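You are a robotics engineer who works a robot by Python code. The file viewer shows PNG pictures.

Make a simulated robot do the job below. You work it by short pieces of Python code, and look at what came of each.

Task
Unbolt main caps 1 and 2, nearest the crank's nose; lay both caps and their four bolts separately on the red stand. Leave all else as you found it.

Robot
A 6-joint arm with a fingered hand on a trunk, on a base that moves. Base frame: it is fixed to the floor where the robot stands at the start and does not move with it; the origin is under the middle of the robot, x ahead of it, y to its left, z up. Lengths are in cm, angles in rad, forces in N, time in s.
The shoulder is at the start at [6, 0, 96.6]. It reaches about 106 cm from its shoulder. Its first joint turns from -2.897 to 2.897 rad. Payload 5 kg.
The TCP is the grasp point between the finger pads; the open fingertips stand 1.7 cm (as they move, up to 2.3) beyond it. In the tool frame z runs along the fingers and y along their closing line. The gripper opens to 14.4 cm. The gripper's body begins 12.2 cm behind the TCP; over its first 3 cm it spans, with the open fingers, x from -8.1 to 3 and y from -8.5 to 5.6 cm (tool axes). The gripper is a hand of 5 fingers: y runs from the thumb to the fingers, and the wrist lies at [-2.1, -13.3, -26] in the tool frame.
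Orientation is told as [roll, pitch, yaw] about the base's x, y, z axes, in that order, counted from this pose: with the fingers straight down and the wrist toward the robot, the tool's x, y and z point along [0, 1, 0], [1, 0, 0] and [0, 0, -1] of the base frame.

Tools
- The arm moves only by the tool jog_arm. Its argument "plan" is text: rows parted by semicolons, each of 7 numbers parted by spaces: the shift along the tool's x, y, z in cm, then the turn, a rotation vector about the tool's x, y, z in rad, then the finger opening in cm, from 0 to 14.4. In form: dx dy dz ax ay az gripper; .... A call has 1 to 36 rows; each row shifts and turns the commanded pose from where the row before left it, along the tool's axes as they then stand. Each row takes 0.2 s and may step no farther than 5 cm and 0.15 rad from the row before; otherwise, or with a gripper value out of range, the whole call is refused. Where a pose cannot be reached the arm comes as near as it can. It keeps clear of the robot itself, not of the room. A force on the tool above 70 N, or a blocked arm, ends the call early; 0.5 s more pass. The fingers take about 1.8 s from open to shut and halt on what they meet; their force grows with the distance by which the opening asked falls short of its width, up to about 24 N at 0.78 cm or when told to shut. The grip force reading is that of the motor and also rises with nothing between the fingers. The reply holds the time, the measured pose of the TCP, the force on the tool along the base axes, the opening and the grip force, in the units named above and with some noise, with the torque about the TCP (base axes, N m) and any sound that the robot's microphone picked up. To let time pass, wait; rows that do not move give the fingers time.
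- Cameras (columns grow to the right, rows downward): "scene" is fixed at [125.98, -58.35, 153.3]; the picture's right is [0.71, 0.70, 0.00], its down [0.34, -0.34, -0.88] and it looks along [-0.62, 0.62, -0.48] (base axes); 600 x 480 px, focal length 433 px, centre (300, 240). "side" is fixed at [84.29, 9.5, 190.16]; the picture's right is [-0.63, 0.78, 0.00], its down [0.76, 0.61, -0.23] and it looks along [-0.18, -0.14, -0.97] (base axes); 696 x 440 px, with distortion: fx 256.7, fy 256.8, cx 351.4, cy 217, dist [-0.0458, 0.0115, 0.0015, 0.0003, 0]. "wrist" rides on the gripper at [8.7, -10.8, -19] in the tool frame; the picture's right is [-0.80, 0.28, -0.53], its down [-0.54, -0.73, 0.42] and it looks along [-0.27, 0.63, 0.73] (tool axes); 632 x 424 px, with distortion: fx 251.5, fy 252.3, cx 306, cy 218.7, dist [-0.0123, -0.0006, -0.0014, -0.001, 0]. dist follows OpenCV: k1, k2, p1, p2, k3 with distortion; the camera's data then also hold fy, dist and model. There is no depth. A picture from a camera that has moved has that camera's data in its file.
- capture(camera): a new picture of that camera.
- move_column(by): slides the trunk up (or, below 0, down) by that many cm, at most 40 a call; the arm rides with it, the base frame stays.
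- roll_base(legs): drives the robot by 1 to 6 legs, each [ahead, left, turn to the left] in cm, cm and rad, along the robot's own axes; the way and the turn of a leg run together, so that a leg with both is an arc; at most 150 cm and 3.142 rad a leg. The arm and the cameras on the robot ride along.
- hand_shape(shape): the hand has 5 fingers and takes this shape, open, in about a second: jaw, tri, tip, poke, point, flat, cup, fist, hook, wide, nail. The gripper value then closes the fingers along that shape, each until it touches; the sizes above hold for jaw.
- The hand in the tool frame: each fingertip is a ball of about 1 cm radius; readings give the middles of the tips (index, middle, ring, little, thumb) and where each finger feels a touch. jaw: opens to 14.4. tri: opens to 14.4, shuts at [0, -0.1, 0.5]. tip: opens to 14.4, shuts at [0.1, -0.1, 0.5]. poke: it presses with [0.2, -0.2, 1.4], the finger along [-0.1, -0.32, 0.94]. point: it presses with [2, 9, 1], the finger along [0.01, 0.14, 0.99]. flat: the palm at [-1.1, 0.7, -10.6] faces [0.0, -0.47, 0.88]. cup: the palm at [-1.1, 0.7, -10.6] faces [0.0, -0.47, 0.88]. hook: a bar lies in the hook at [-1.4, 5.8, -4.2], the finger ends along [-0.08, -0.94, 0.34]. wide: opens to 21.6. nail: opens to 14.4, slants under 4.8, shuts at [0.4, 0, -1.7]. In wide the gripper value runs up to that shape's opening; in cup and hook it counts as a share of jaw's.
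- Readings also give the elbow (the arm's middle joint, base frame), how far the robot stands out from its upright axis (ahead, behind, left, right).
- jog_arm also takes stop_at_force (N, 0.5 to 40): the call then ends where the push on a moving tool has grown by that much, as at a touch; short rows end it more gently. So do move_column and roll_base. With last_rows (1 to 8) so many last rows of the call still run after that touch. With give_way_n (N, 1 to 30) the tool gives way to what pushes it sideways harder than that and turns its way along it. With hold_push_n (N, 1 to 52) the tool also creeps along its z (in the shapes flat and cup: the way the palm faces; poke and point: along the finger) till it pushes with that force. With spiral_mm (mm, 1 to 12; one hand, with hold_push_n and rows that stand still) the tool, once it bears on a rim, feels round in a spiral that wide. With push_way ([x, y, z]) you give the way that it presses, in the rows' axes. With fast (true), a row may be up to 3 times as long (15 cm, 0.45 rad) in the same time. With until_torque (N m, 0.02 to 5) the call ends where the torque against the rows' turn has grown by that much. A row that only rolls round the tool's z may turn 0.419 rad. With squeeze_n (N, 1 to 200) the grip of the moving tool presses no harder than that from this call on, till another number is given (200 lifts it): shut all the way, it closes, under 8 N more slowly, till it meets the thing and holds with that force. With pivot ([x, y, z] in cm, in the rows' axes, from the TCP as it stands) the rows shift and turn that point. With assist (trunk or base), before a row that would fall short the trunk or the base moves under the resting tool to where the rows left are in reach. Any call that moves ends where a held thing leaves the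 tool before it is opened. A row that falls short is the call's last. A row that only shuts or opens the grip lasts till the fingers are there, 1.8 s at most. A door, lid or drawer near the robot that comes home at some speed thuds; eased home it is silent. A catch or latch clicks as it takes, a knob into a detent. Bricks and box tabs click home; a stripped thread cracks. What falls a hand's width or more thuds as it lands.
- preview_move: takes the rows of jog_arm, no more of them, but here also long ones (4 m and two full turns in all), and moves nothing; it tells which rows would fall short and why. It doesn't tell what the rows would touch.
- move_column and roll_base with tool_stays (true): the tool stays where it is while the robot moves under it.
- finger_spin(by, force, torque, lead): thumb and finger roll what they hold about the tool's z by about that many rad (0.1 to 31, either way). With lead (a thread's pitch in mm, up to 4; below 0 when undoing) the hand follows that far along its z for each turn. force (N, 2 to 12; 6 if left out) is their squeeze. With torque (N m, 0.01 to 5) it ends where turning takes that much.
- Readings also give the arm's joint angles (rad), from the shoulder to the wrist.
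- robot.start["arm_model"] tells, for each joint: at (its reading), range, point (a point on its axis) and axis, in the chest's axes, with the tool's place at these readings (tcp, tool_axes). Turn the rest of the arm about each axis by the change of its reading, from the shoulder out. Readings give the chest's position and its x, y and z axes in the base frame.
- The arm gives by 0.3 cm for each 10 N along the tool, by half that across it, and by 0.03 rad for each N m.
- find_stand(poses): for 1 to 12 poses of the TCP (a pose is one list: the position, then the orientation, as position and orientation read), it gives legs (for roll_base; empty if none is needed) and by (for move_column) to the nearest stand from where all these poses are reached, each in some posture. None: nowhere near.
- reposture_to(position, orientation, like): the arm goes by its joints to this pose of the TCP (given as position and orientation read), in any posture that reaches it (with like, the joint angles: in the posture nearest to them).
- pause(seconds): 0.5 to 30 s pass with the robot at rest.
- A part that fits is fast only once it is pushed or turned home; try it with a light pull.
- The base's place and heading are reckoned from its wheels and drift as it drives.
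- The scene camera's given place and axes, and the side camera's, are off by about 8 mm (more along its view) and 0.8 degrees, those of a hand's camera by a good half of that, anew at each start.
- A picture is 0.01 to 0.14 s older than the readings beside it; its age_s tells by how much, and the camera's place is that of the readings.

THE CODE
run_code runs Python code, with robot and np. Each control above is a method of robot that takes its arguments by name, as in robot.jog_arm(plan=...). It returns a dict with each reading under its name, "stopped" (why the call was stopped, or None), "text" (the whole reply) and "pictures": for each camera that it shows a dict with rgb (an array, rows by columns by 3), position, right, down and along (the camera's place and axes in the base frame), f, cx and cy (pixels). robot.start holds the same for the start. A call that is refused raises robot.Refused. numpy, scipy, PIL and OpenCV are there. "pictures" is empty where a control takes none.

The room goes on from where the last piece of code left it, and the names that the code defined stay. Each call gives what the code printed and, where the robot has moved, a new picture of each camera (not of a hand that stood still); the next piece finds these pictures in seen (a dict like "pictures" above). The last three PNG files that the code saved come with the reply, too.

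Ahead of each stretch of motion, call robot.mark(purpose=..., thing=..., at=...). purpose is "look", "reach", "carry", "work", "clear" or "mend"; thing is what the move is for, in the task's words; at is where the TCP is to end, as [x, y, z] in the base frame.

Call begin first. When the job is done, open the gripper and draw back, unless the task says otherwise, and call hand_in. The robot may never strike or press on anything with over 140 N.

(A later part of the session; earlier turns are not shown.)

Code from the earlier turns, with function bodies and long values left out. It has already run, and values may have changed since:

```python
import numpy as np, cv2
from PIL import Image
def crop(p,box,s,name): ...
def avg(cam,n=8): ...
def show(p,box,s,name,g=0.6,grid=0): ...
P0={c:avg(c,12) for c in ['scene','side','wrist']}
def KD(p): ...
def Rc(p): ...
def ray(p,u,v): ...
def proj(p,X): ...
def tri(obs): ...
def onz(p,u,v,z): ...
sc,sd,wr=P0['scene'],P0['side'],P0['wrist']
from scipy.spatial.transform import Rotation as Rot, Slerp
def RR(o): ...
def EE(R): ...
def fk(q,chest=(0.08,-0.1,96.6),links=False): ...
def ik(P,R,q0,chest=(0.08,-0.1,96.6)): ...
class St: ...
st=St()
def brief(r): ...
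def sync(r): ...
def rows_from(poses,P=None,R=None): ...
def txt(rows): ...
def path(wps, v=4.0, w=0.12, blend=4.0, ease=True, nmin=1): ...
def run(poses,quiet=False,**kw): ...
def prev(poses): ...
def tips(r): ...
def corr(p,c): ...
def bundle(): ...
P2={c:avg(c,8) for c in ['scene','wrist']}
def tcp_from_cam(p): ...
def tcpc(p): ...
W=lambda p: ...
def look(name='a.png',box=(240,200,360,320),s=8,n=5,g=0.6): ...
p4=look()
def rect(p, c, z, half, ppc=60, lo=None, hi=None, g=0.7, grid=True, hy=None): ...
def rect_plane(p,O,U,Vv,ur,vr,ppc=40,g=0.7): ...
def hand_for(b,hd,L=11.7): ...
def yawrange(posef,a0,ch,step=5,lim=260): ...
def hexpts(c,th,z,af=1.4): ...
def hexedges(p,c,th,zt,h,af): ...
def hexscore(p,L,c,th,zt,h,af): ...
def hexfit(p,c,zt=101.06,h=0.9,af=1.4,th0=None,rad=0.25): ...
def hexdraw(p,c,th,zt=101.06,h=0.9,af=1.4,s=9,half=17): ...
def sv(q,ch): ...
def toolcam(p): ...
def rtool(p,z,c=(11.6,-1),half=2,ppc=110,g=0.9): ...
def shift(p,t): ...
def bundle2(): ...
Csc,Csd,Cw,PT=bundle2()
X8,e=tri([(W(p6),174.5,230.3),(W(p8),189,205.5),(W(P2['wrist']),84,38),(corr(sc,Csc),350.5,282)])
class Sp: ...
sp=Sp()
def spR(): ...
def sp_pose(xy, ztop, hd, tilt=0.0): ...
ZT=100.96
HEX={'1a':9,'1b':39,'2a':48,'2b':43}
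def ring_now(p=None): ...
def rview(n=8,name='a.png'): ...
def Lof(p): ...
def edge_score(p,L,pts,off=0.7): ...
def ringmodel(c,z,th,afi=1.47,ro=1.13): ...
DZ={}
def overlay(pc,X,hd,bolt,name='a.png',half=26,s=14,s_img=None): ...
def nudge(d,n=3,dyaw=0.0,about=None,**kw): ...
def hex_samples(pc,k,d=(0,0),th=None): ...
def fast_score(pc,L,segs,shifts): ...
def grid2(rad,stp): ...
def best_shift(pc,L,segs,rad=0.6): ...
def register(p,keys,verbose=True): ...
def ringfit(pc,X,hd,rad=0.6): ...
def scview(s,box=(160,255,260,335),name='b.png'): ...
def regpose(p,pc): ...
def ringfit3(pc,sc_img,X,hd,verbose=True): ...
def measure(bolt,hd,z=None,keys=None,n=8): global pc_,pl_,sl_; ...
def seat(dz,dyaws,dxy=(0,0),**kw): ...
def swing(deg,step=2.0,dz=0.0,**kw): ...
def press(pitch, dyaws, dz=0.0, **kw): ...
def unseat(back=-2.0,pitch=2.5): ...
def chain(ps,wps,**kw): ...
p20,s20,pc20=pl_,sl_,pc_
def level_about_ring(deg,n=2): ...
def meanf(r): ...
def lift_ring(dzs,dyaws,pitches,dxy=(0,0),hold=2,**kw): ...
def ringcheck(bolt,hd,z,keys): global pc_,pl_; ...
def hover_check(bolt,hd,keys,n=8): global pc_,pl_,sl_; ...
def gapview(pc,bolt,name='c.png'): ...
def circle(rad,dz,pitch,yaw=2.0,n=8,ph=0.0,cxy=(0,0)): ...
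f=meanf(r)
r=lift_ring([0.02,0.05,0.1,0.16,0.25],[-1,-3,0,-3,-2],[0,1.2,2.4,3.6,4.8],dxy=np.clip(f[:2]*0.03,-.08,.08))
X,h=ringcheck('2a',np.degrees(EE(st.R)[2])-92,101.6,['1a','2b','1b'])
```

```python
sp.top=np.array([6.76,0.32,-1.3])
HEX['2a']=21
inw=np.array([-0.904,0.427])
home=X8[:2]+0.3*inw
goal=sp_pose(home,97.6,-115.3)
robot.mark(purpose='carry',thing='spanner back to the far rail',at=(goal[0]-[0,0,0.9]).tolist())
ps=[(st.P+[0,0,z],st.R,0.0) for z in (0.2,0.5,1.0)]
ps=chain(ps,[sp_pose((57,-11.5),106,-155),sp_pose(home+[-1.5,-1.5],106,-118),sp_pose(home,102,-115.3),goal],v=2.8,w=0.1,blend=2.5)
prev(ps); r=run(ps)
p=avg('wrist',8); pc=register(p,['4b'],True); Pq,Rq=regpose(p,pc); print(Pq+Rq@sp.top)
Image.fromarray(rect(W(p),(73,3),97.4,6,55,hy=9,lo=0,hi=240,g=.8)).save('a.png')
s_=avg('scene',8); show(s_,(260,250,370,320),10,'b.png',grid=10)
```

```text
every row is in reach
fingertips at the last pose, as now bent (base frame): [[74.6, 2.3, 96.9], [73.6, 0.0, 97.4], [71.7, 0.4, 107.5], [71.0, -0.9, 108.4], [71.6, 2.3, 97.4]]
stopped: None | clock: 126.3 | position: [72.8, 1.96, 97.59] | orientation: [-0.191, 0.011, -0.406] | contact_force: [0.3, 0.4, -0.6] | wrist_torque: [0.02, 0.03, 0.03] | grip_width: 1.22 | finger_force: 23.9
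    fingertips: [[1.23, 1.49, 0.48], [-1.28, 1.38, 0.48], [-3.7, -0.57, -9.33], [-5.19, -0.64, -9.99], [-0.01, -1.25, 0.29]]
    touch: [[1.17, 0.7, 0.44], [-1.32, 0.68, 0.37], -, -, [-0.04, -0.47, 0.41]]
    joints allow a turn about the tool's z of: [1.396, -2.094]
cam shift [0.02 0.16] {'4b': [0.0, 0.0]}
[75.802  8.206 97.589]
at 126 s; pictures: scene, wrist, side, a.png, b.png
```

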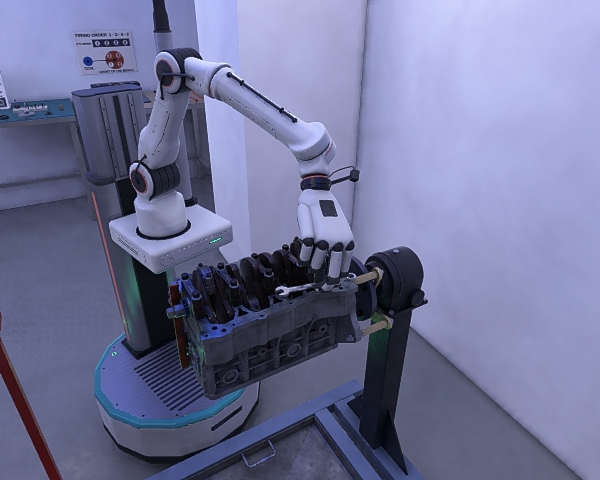

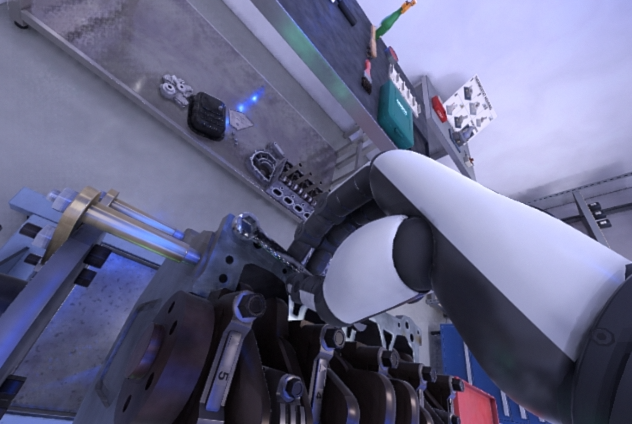

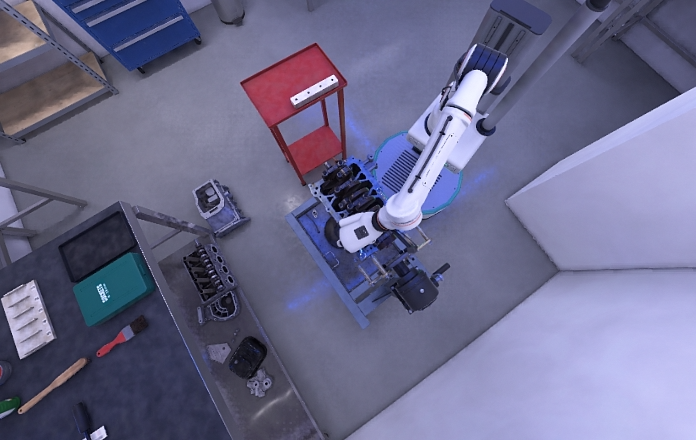

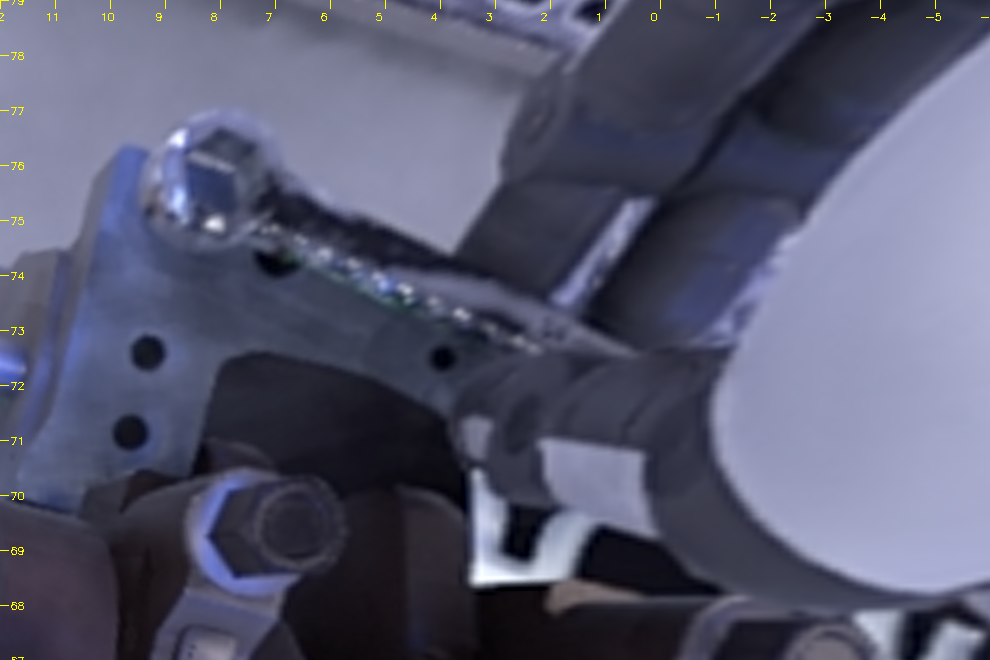

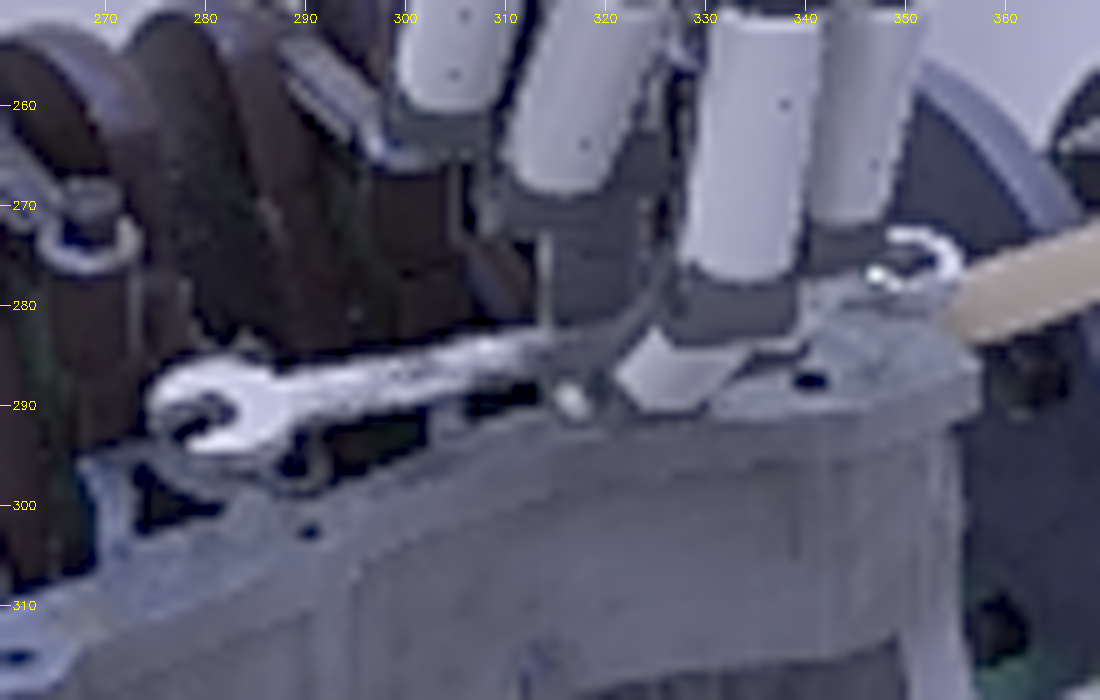

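```python
a=st.P+[0,-0.12,0]
r=run([(a+[0,0,-z],st.R,0.0) for z in (0.25,0.5,0.7,0.9,1.1,1.3,1.5)],stop_at_force=3)
s_=avg('scene',8); show(s_,(260,250,370,320),10,'b.png',grid=10); print(ring_now(avg('wrist',1)))
```

```text
stopped: stopped in row 6: the force on the tool changed by as much as was asked; the commanded pose now lies on the row's line, as far along as the tool got | clock: 128.0 | position: [72.99, 1.7, 96.89] | orientation: [-0.191, 0.011, -0.406] | contact_force: [-0.3, -0.9, 0.9] | wrist_torque: [0.0, -0.02, -0.01] | grip_width: 1.22 | finger_force: 23.2
    fingertips: [[1.23, 1.49, 0.48], [-1.28, 1.38, 0.48], [-3.7, -0.57, -9.33], [-5.19, -0.64, -9.99], [-0.01, -1.25, 0.29]]
    touch: [[1.25, 0.79, 0.48], [-1.3, 0.68, 0.34], -, -, [-0.03, -0.5, 0.27]]
    joints allow a turn about the tool's z of: [1.571, -2.094]
    stopped in row 6: the force on the tool changed by as much as was asked; the commanded pose now lies on the row's line, as far along as the tool got
[76.008  7.983 96.736]
at 128 s; pictures: scene, wrist, side, b.png
```

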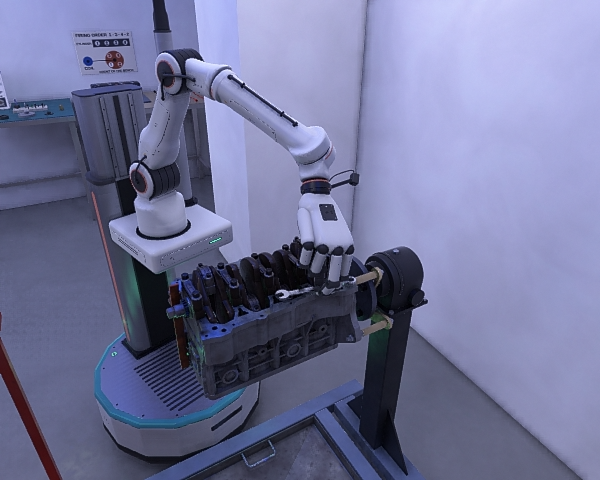

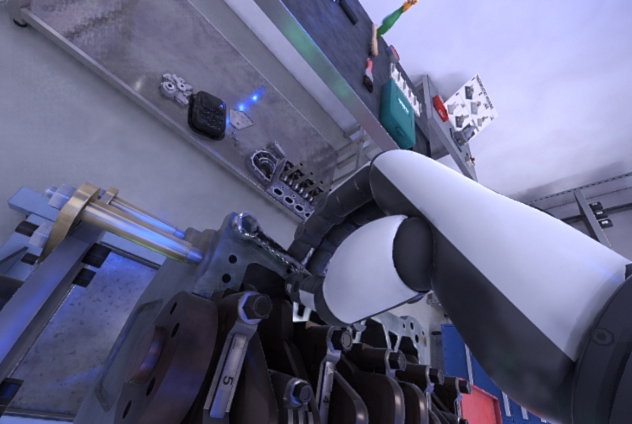

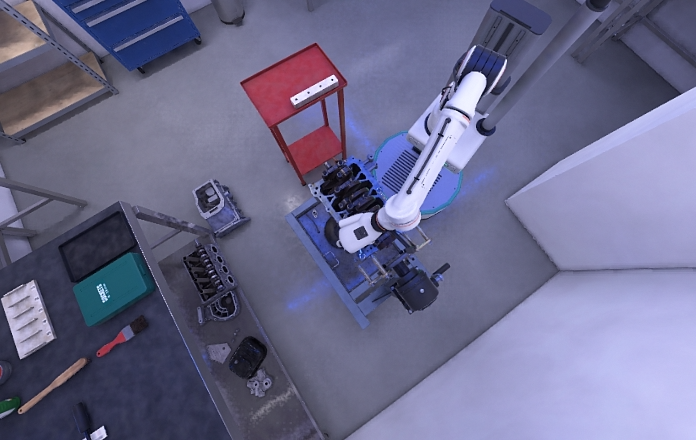

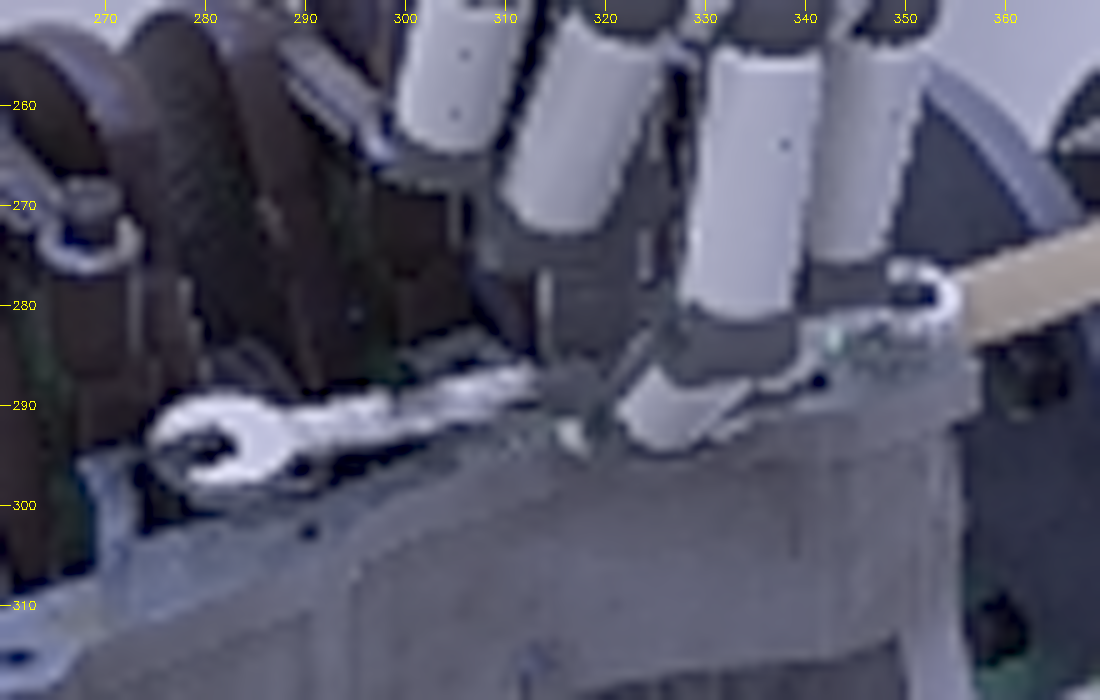

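```python
robot.mark(purpose='clear',thing='spanner',at=(st.P+[0,0,12]).tolist())
r=run([(st.P,st.R,g) for g in (0.6,0.95,1.3,1.3,1.65,2.0)])
s_=avg('scene',8); show(s_,(260,250,370,320),10,'b.png',grid=10)
```

```text
stopped: None | clock: 129.7 | position: [72.97, 1.71, 96.86] | orientation: [-0.191, 0.011, -0.406] | contact_force: [0.3, -0.2, -0.4] | wrist_torque: [-0.02, 0.0, 0.02] | grip_width: 2.13 | finger_force: 0.1
    mean force: [0.0, -0.07, 0.56]
    fingertips: [[1.2, 1.93, 0.53], [-1.17, 1.93, 0.5], [-3.54, -0.89, -8.74], [-5.21, -1.0, -9.59], [-0.05, -1.91, 0.33]]
    joints allow a turn about the tool's z of: [1.571, -2.094]
at 130 s; pictures: scene, wrist, side, b.png
```

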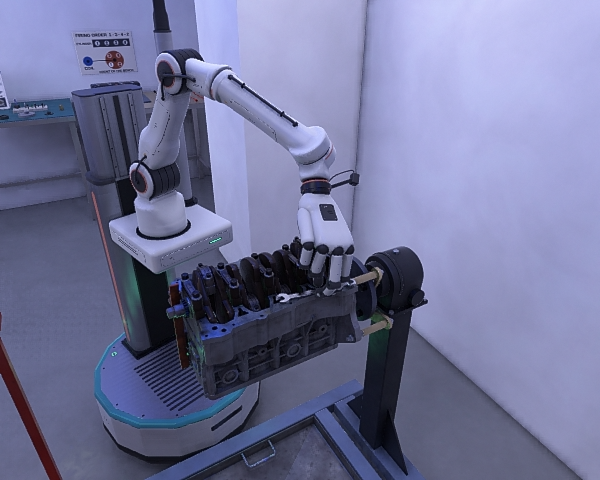

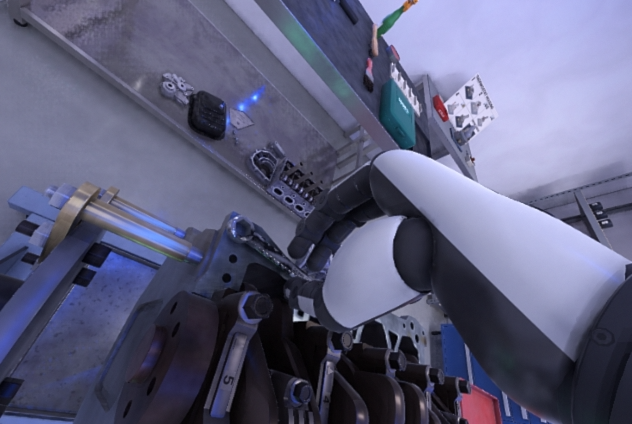

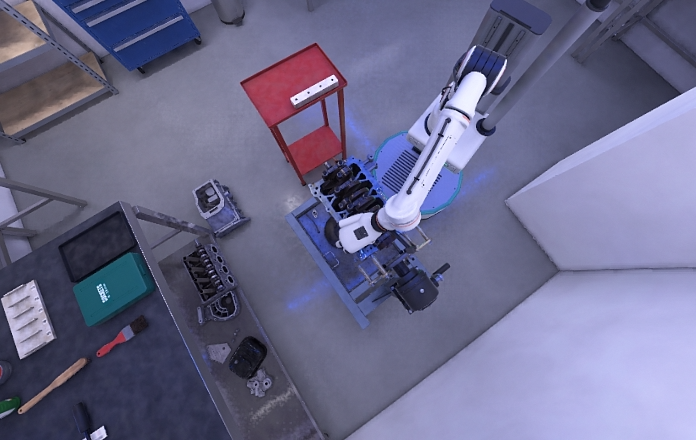

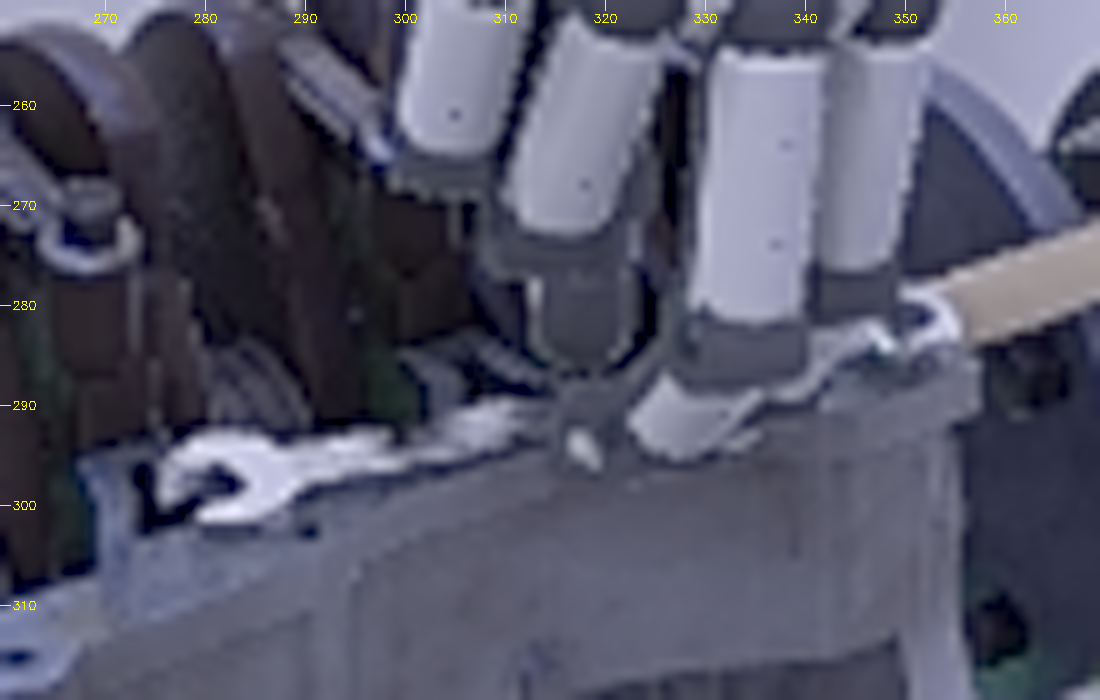

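```python
O=(PT['1a']+PT['1b'])/2; O[2]=0
U=(PT['1b']-PT['1a']+PT['2b']-PT['2a']); U[2]=0; U/=np.linalg.norm(U); Vv=np.cross([0,0,1],U); print(O,U,np.degrees(np.arctan2(U[1],U[0])),(PT['2a']-PT['1a'])@Vv)
def webview(p,v,g=0.55): return rect_plane(p,O+Vv*v,U,np.array([0,0,-1.]),(-7,7),(-103,-94),42,g)
c0=corr(sc,Csc); w0=W(P0['wrist'])
Image.fromarray(np.vstack([np.hstack([webview(c,v) for c in (c0,w0)]) for v in (1.3,5.2,9.25)])).save('a.png')
Image.fromarray(np.vstack([np.hstack([webview(c,v) for c in (W(p4),pc20)]) for v in (1.3,5.2,9.25)])).save('b.png')
Image.fromarray(np.vstack([np.hstack([webview(c,v) for c in (pc_,W(P2['wrist']))]) for v in (2.75,6.7,10.7)])).save('c.png')
```

```text
[ 57.509 -21.023   0.   ] [ 0.967 -0.254  0.   ] -14.722808124635382 7.9637200313698875
at 130 s; pictures: a.png, b.png, c.png
```

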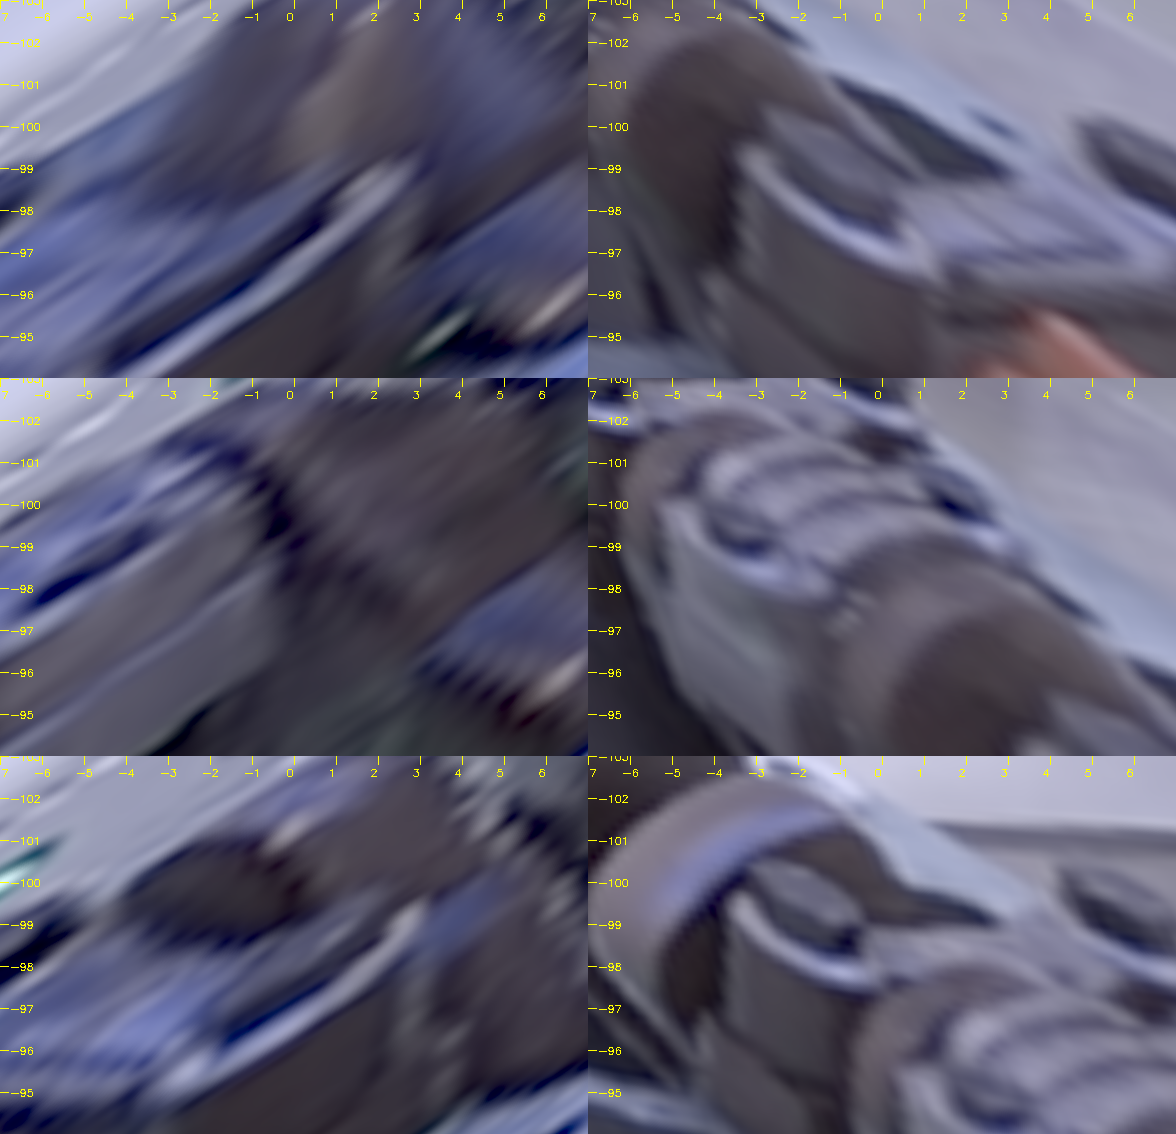

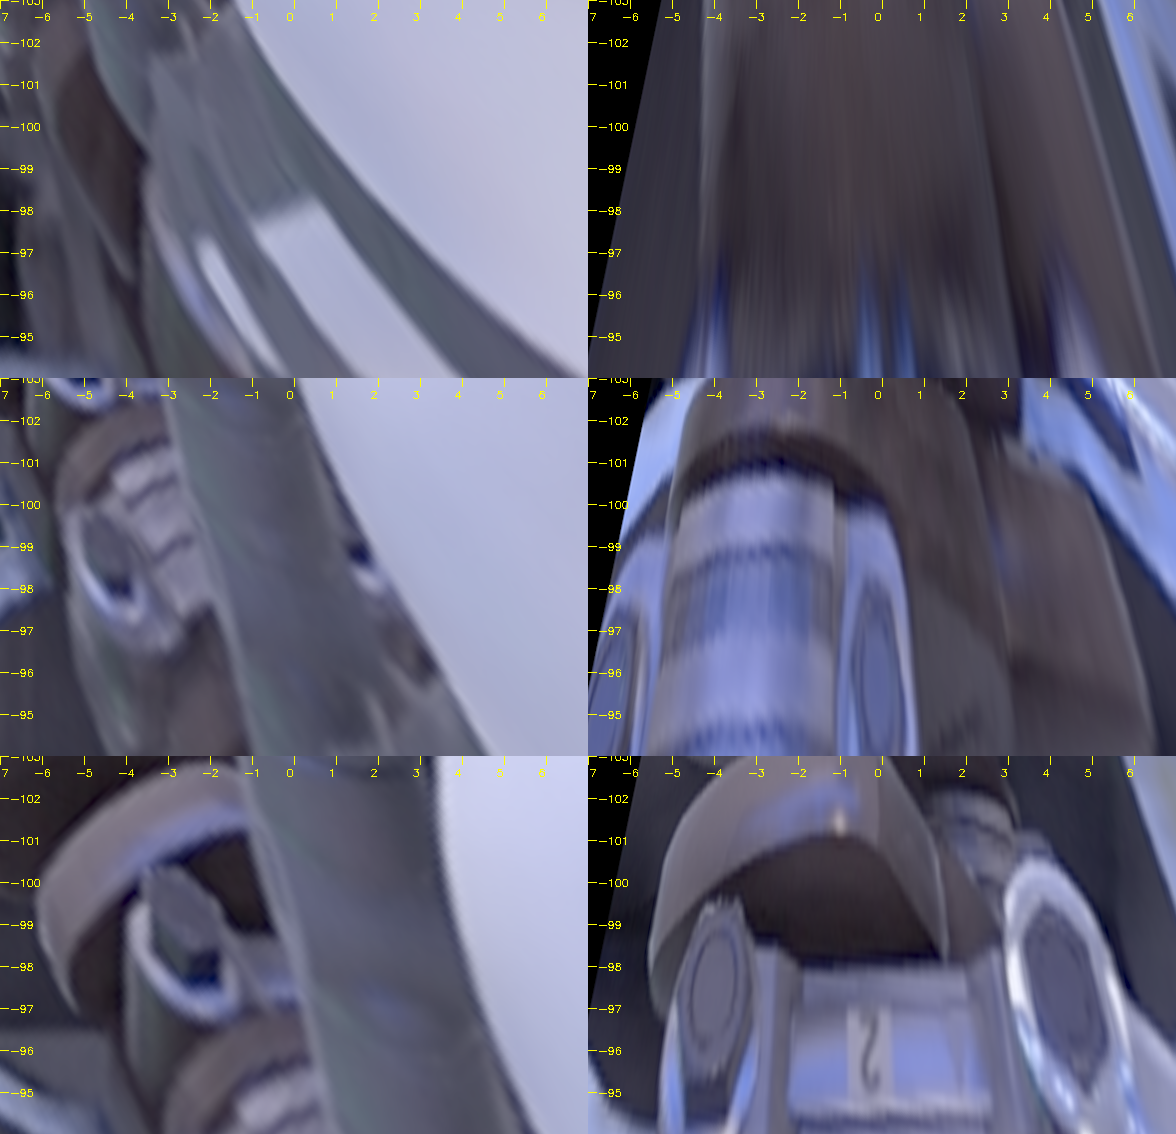

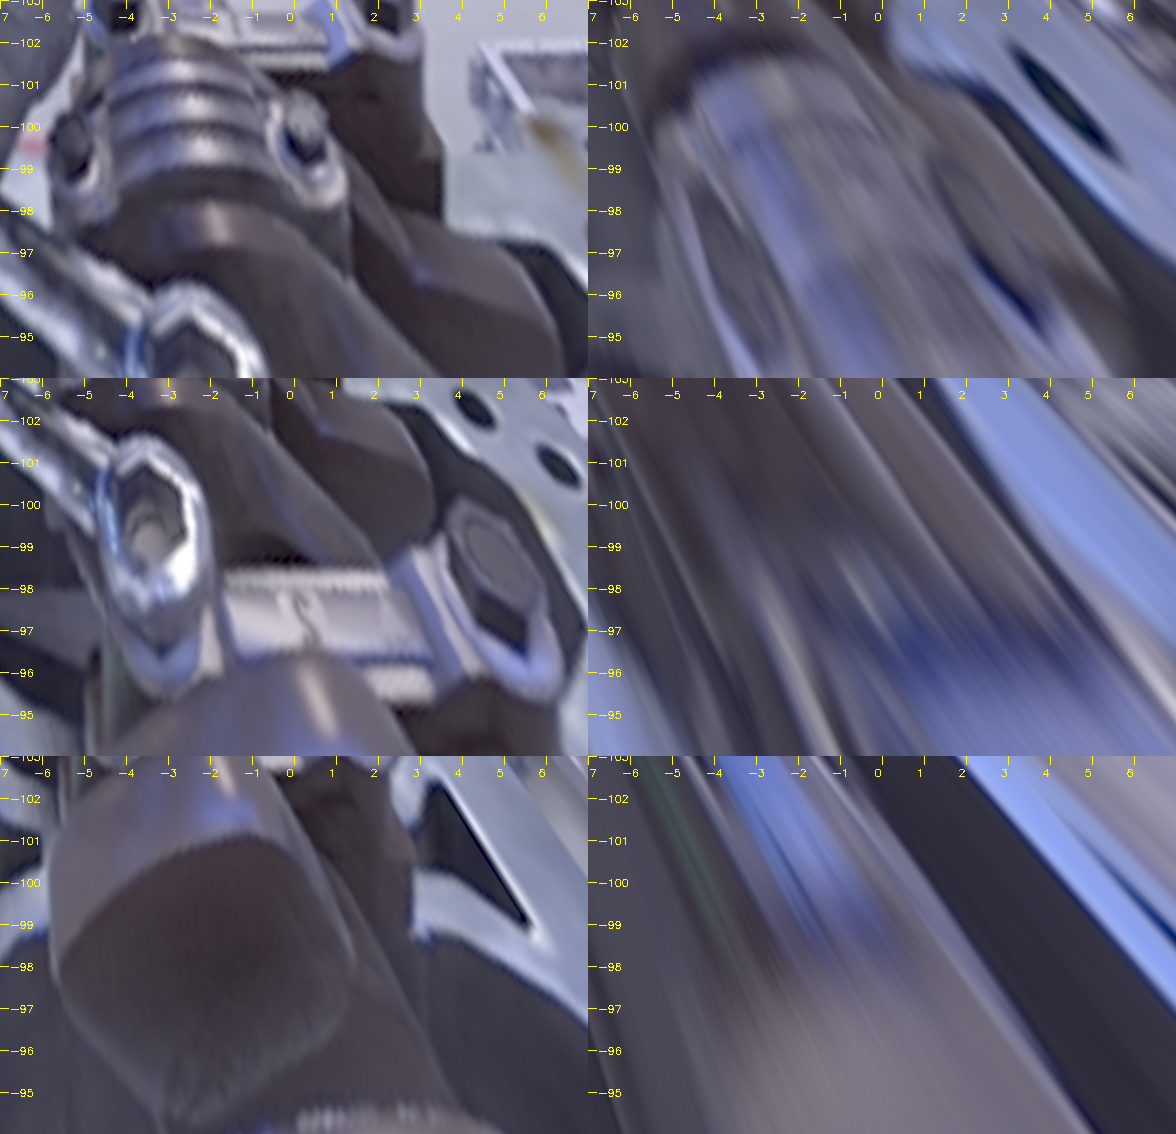

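```python
Rw=RR([0,0,-0.28])
r=run(path([(st.P+[0.2,0,3],st.R,2.6),(st.P+[-0.5,-1,9],RR([-0.1,0,-0.38]),4.5),((66,-13,108),Rw,7)],v=3.2,w=0.1,blend=3))
robot.mark(purpose='reach',thing='far bolt of main cap 1',at=(PT['1b']+[0,0,0.4]).tolist())
r=robot.hand_shape(shape='tip'); st.g=14.4; brief(r)
r=run(path([(PT['1b']+[0.4,1.0,5],Rw,5.0),(PT['1b']+[0,0,2.0],Rw,2.8)],v=2.0,blend=2.5,nmin=8))
def bolt_in_tool(bolt,keys,n=6,box=(260,235,340,315),s=11):
    global pl_,pc_
    pl_=avg('wrist',n); pc_=register(pl_,keys); Pq,Rq=regpose(pl_,pc_)
    a=show(pl_,box,s,'a.png',grid=5)
    for A,B_,w_ in hexedges(pc_,PT[bolt],np.radians(HEX[bolt]),ZT+DZ.get(bolt,0),0.9,1.4):
        q=((proj(pc_,[A,B_])-box[:2]+.5)*s).astype(int); cv2.line(a,tuple(q[0].tolist()),tuple(q[1].tolist()),(255,0,0),1)
    Image.fromarray(a).save('a.png')
    print('tcp',Pq,'cmd',st.P,'bolt in tool',Rq.T@(PT[bolt]-Pq)); return Pq,Rq
Pq,Rq=bolt_in_tool('1b',['1a','2a','2b','3a','3b'])
s_=avg('scene',6); show(s_,(260,250,370,320),8,'b.png',grid=10)
```

```text
stopped: None | clock: 132.8 | position: [65.86, -13.11, 107.66] | orientation: [0.001, -0.006, -0.274] | contact_force: [-0.4, 0.0, 0.0] | wrist_torque: [0.0, 0.0, 0.0] | grip_width: 6.68 | finger_force: 0.0
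    fingertips: [[1.27, 4.46, 0.55], [-1.22, 4.51, 0.63], [-3.44, -1.03, -7.94], [-5.24, -1.08, -8.75], [-0.04, -4.62, 0.43]]
    joints allow a turn about the tool's z of: [2.094, -1.92]
stopped: None | clock: 133.7 | position: [65.94, -12.88, 107.84] | orientation: [0.001, -0.006, -0.274] | contact_force: [0.8, 0.8, 0.1] | wrist_torque: [0.02, -0.04, -0.01] | grip_width: 12.89 | finger_force: 0.0
    fingertips: [[0.07, 8.06, 0.47], [-1.26, -0.51, -6.39], [-3.44, -1.03, -7.94], [-5.24, -1.08, -8.75], [0.01, -8.07, 0.3]]
stopped: None | clock: 136.1 | position: [60.92, -21.92, 102.77] | orientation: [0.001, -0.006, -0.274] | contact_force: [-1.0, -0.3, -0.1] | wrist_torque: [0.0, -0.05, -0.03] | grip_width: 3.46 | finger_force: 0.1
    fingertips: [[0.08, 2.07, 0.51], [-1.22, -0.42, -6.81], [-3.44, -1.03, -7.94], [-5.1, -1.12, -8.87], [-0.05, -2.88, 0.3]]
    joints allow a turn about the tool's z of: [2.443, -1.92]
cam shift [0.04 0.06] {'1a': [-0.06, -0.1], '2a': [-0.03, -0.03], '2b': [0.06, -0.04], '3a': [0.04, 0.05], '3b': [0.06, 0.08]}
tcp [ 60.759 -21.758 102.729] cmd [ 60.944 -21.932 102.964] bolt in tool [-0.121  0.214  1.766]
at 136 s; pictures: scene, wrist, side, a.png, b.png
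```

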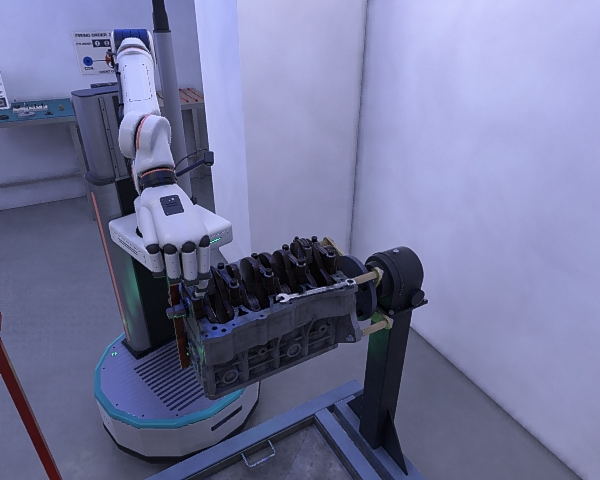

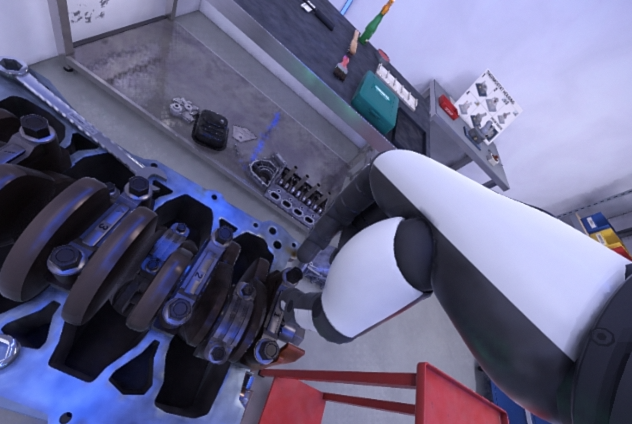

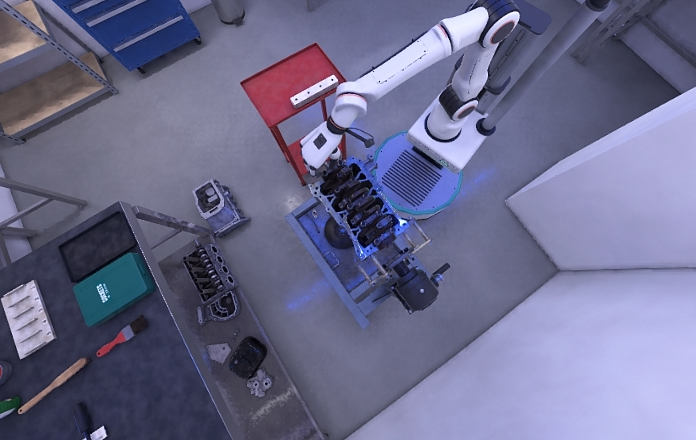

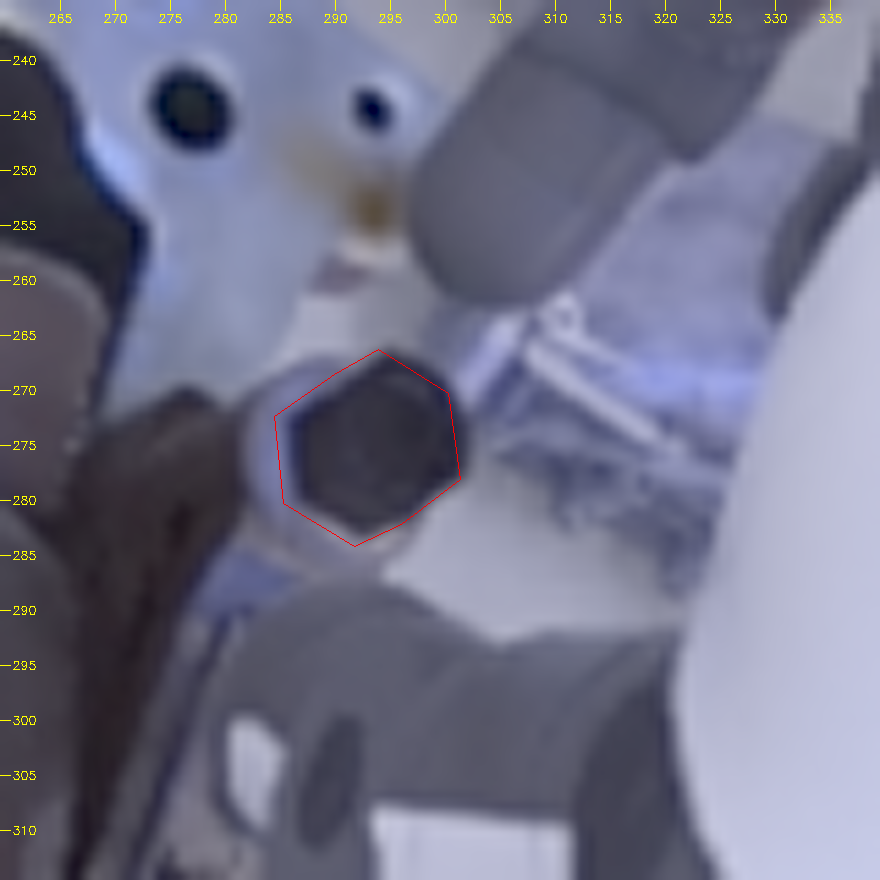

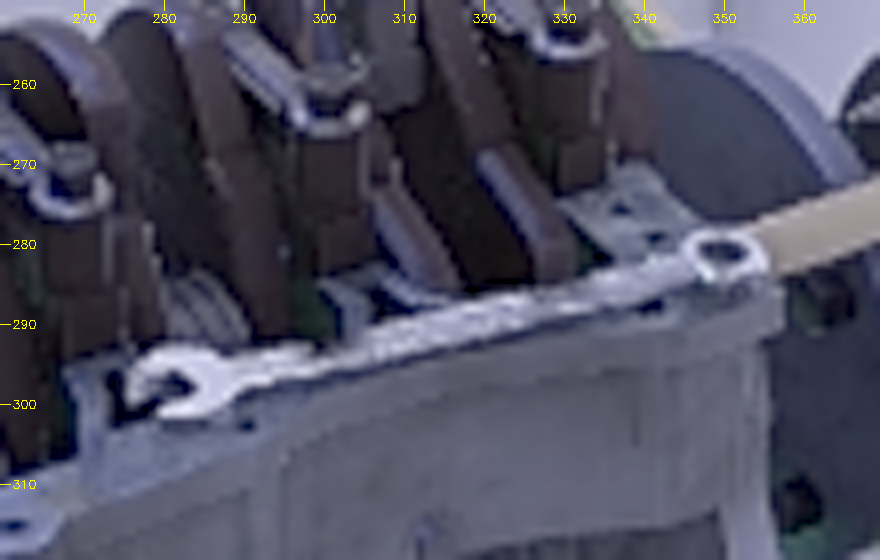

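```python
st.P=Pq.copy(); BX={'1b':np.array([60.99,-21.96]),'2b':np.array([63.03,-14.22]),'1a':np.array([54.01,-20.15]),'2a':np.array([56.05,-12.40])}
tg=np.r_[BX['1b'],101.45]
r=run([(tg+[0,0,z],Rw,2.6) for z in (0.9,0.5,0.2,0.0)],stop_at_force=4)
robot.mark(purpose='work',thing='far bolt of main cap 1',at=tg.tolist())
r=robot.finger_spin(by=-2.6,force=8); brief(r); sync(r); st.g=r['grip_width']
Pq,Rq=bolt_in_tool('1b',['1a','2a','2b','3a','3b']); print(hexfit(pc_,BX['1b'],zt=ZT))
```

```text
stopped: None | clock: 137.2 | position: [61.01, -22.09, 101.56] | orientation: [0.001, -0.006, -0.274] | contact_force: [-0.7, -0.1, -0.4] | wrist_torque: [0.0, 0.0, 0.0] | grip_width: 2.27 | finger_force: 0.0
    fingertips: [[0.06, 2.34, 0.58], [-1.21, -0.47, -6.68], [-3.55, -0.97, -7.8], [-5.1, -1.12, -8.74], [0.05, -2.55, 0.54]]
    joints allow a turn about the tool's z of: [0.0, -1.92]
stopped: None | clock: 150.3 | position: [61.01, -22.08, 101.57] | orientation: [0.001, -0.006, -0.274] | contact_force: [-0.2, -0.1, -0.3] | wrist_torque: [-0.01, 0.01, 0.0] | grip_width: 1.48 | finger_force: 0.1
    mean force: [-0.29, -0.05, -0.02]
    fingertips: [[0.08, 1.79, 0.6], [-1.31, -0.38, -7.15], [-3.59, -0.95, -8.27], [-5.26, -0.87, -9.3], [0.13, -2.13, 0.53]]
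    fingers rolled: -2.566
    strokes: 5
cam shift [-0.07  0.06] {'1a': [-0.04, -0.07], '2a': [-0.01, -0.02], '2b': [0.08, -0.01], '3a': [0.05, 0.03], '3b': [0.03, 0.07]}
tcp [ 61.063 -21.958 101.455] cmd [ 61.01 -22.08 101.57] bolt in tool [-0.007 -0.125  0.49 ]
(array([ 61.075, -22.05 ]), np.float64(8.300061302731683), np.float64(12.46452398156737))
at 150 s; pictures: scene, wrist, side, a.png
```

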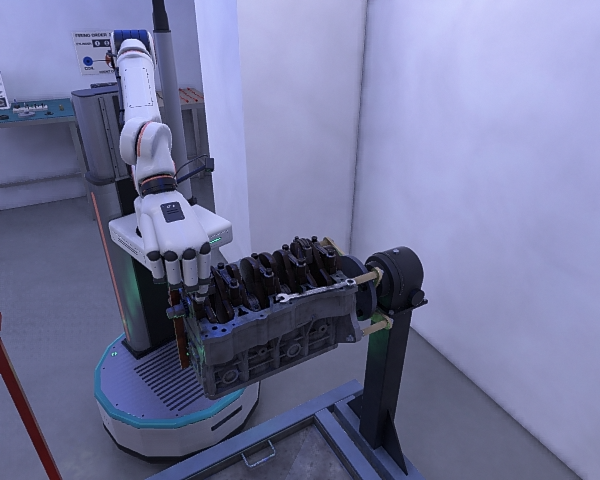

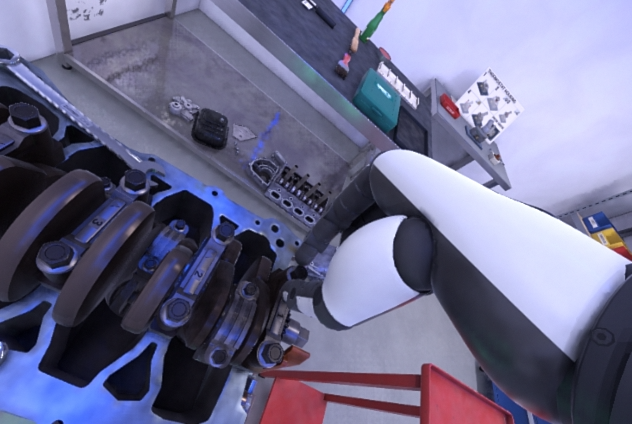

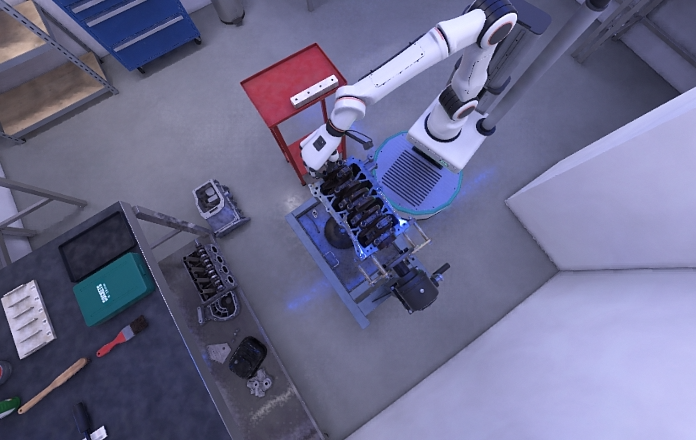

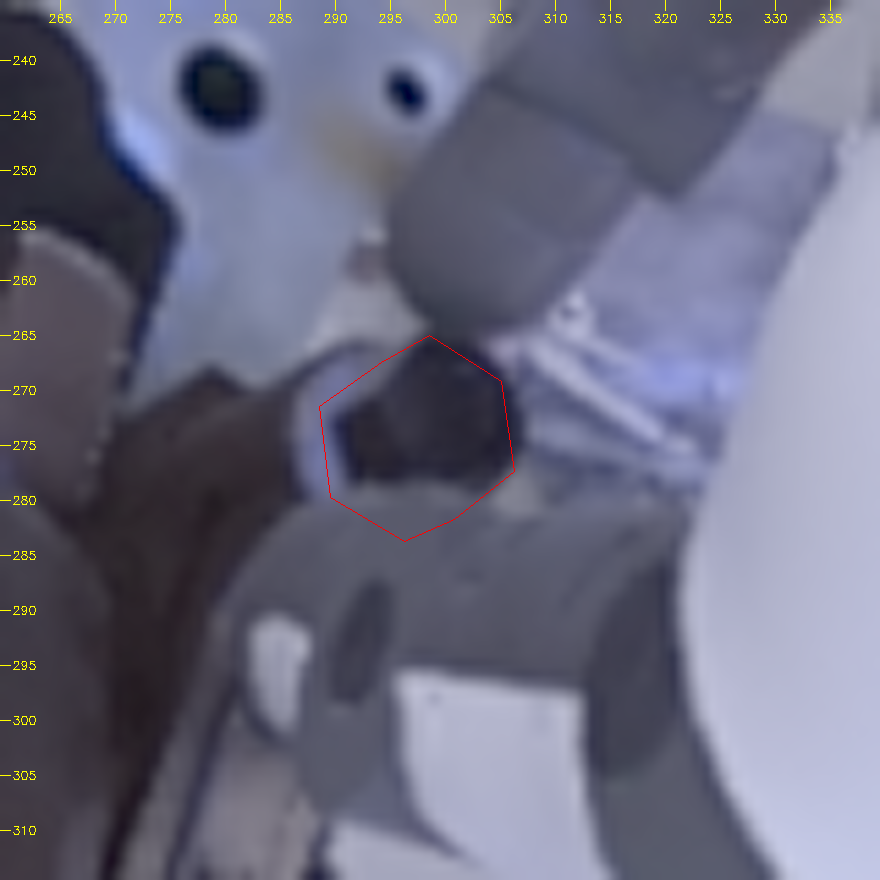

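```python
pa,pca=pl_,pc_
r=robot.finger_spin(by=-0.45,force=8); brief(r); sync(r); st.g=r['grip_width']
Pq,Rq=bolt_in_tool('1b',['1a','2a','2b','3a','3b'],n=12); print(hexfit(pc_,BX['1b'],zt=ZT))
def topview(pcs,bolt,z=None,name='b.png',hi=80): Image.fromarray(np.hstack([rect(q,BX[bolt],z or ZT+DZ.get(bolt,0),1.6,110,lo=8,hi=hi) for q in pcs])).save(name)
topview([pca,pc_],'1b')
```

```text
stopped: None | clock: 159.2 | position: [61.01, -22.09, 101.57] | orientation: [0.001, -0.006, -0.274] | contact_force: [0.0, -0.6, -0.3] | wrist_torque: [0.01, 0.01, 0.03] | grip_width: 1.73 | finger_force: 0.0
    mean force: [-1.17, -0.12, 0.06]
    fingertips: [[0.06, 1.89, 0.61], [-1.25, -0.4, -7.13], [-3.59, -0.95, -8.27], [-5.31, -0.96, -9.44], [0.03, -2.21, 0.51]]
    fingers rolled: -0.471
    strokes: 3
cam shift [-0.08  0.06] {'1a': [-0.04, -0.07], '2a': [-0.01, -0.02], '2b': [0.07, -0.01], '3a': [0.06, 0.03], '3b': [0.04, 0.07]}
tcp [ 61.053 -21.968 101.465] cmd [ 61.01 -22.09 101.57] bolt in tool [ 0.005 -0.118  0.5  ]
(array([ 61.09 , -22.059]), np.float64(2.8612490143736027), np.float64(14.178988958674825))
at 159 s; pictures: scene, wrist, side, a.png, b.png
```

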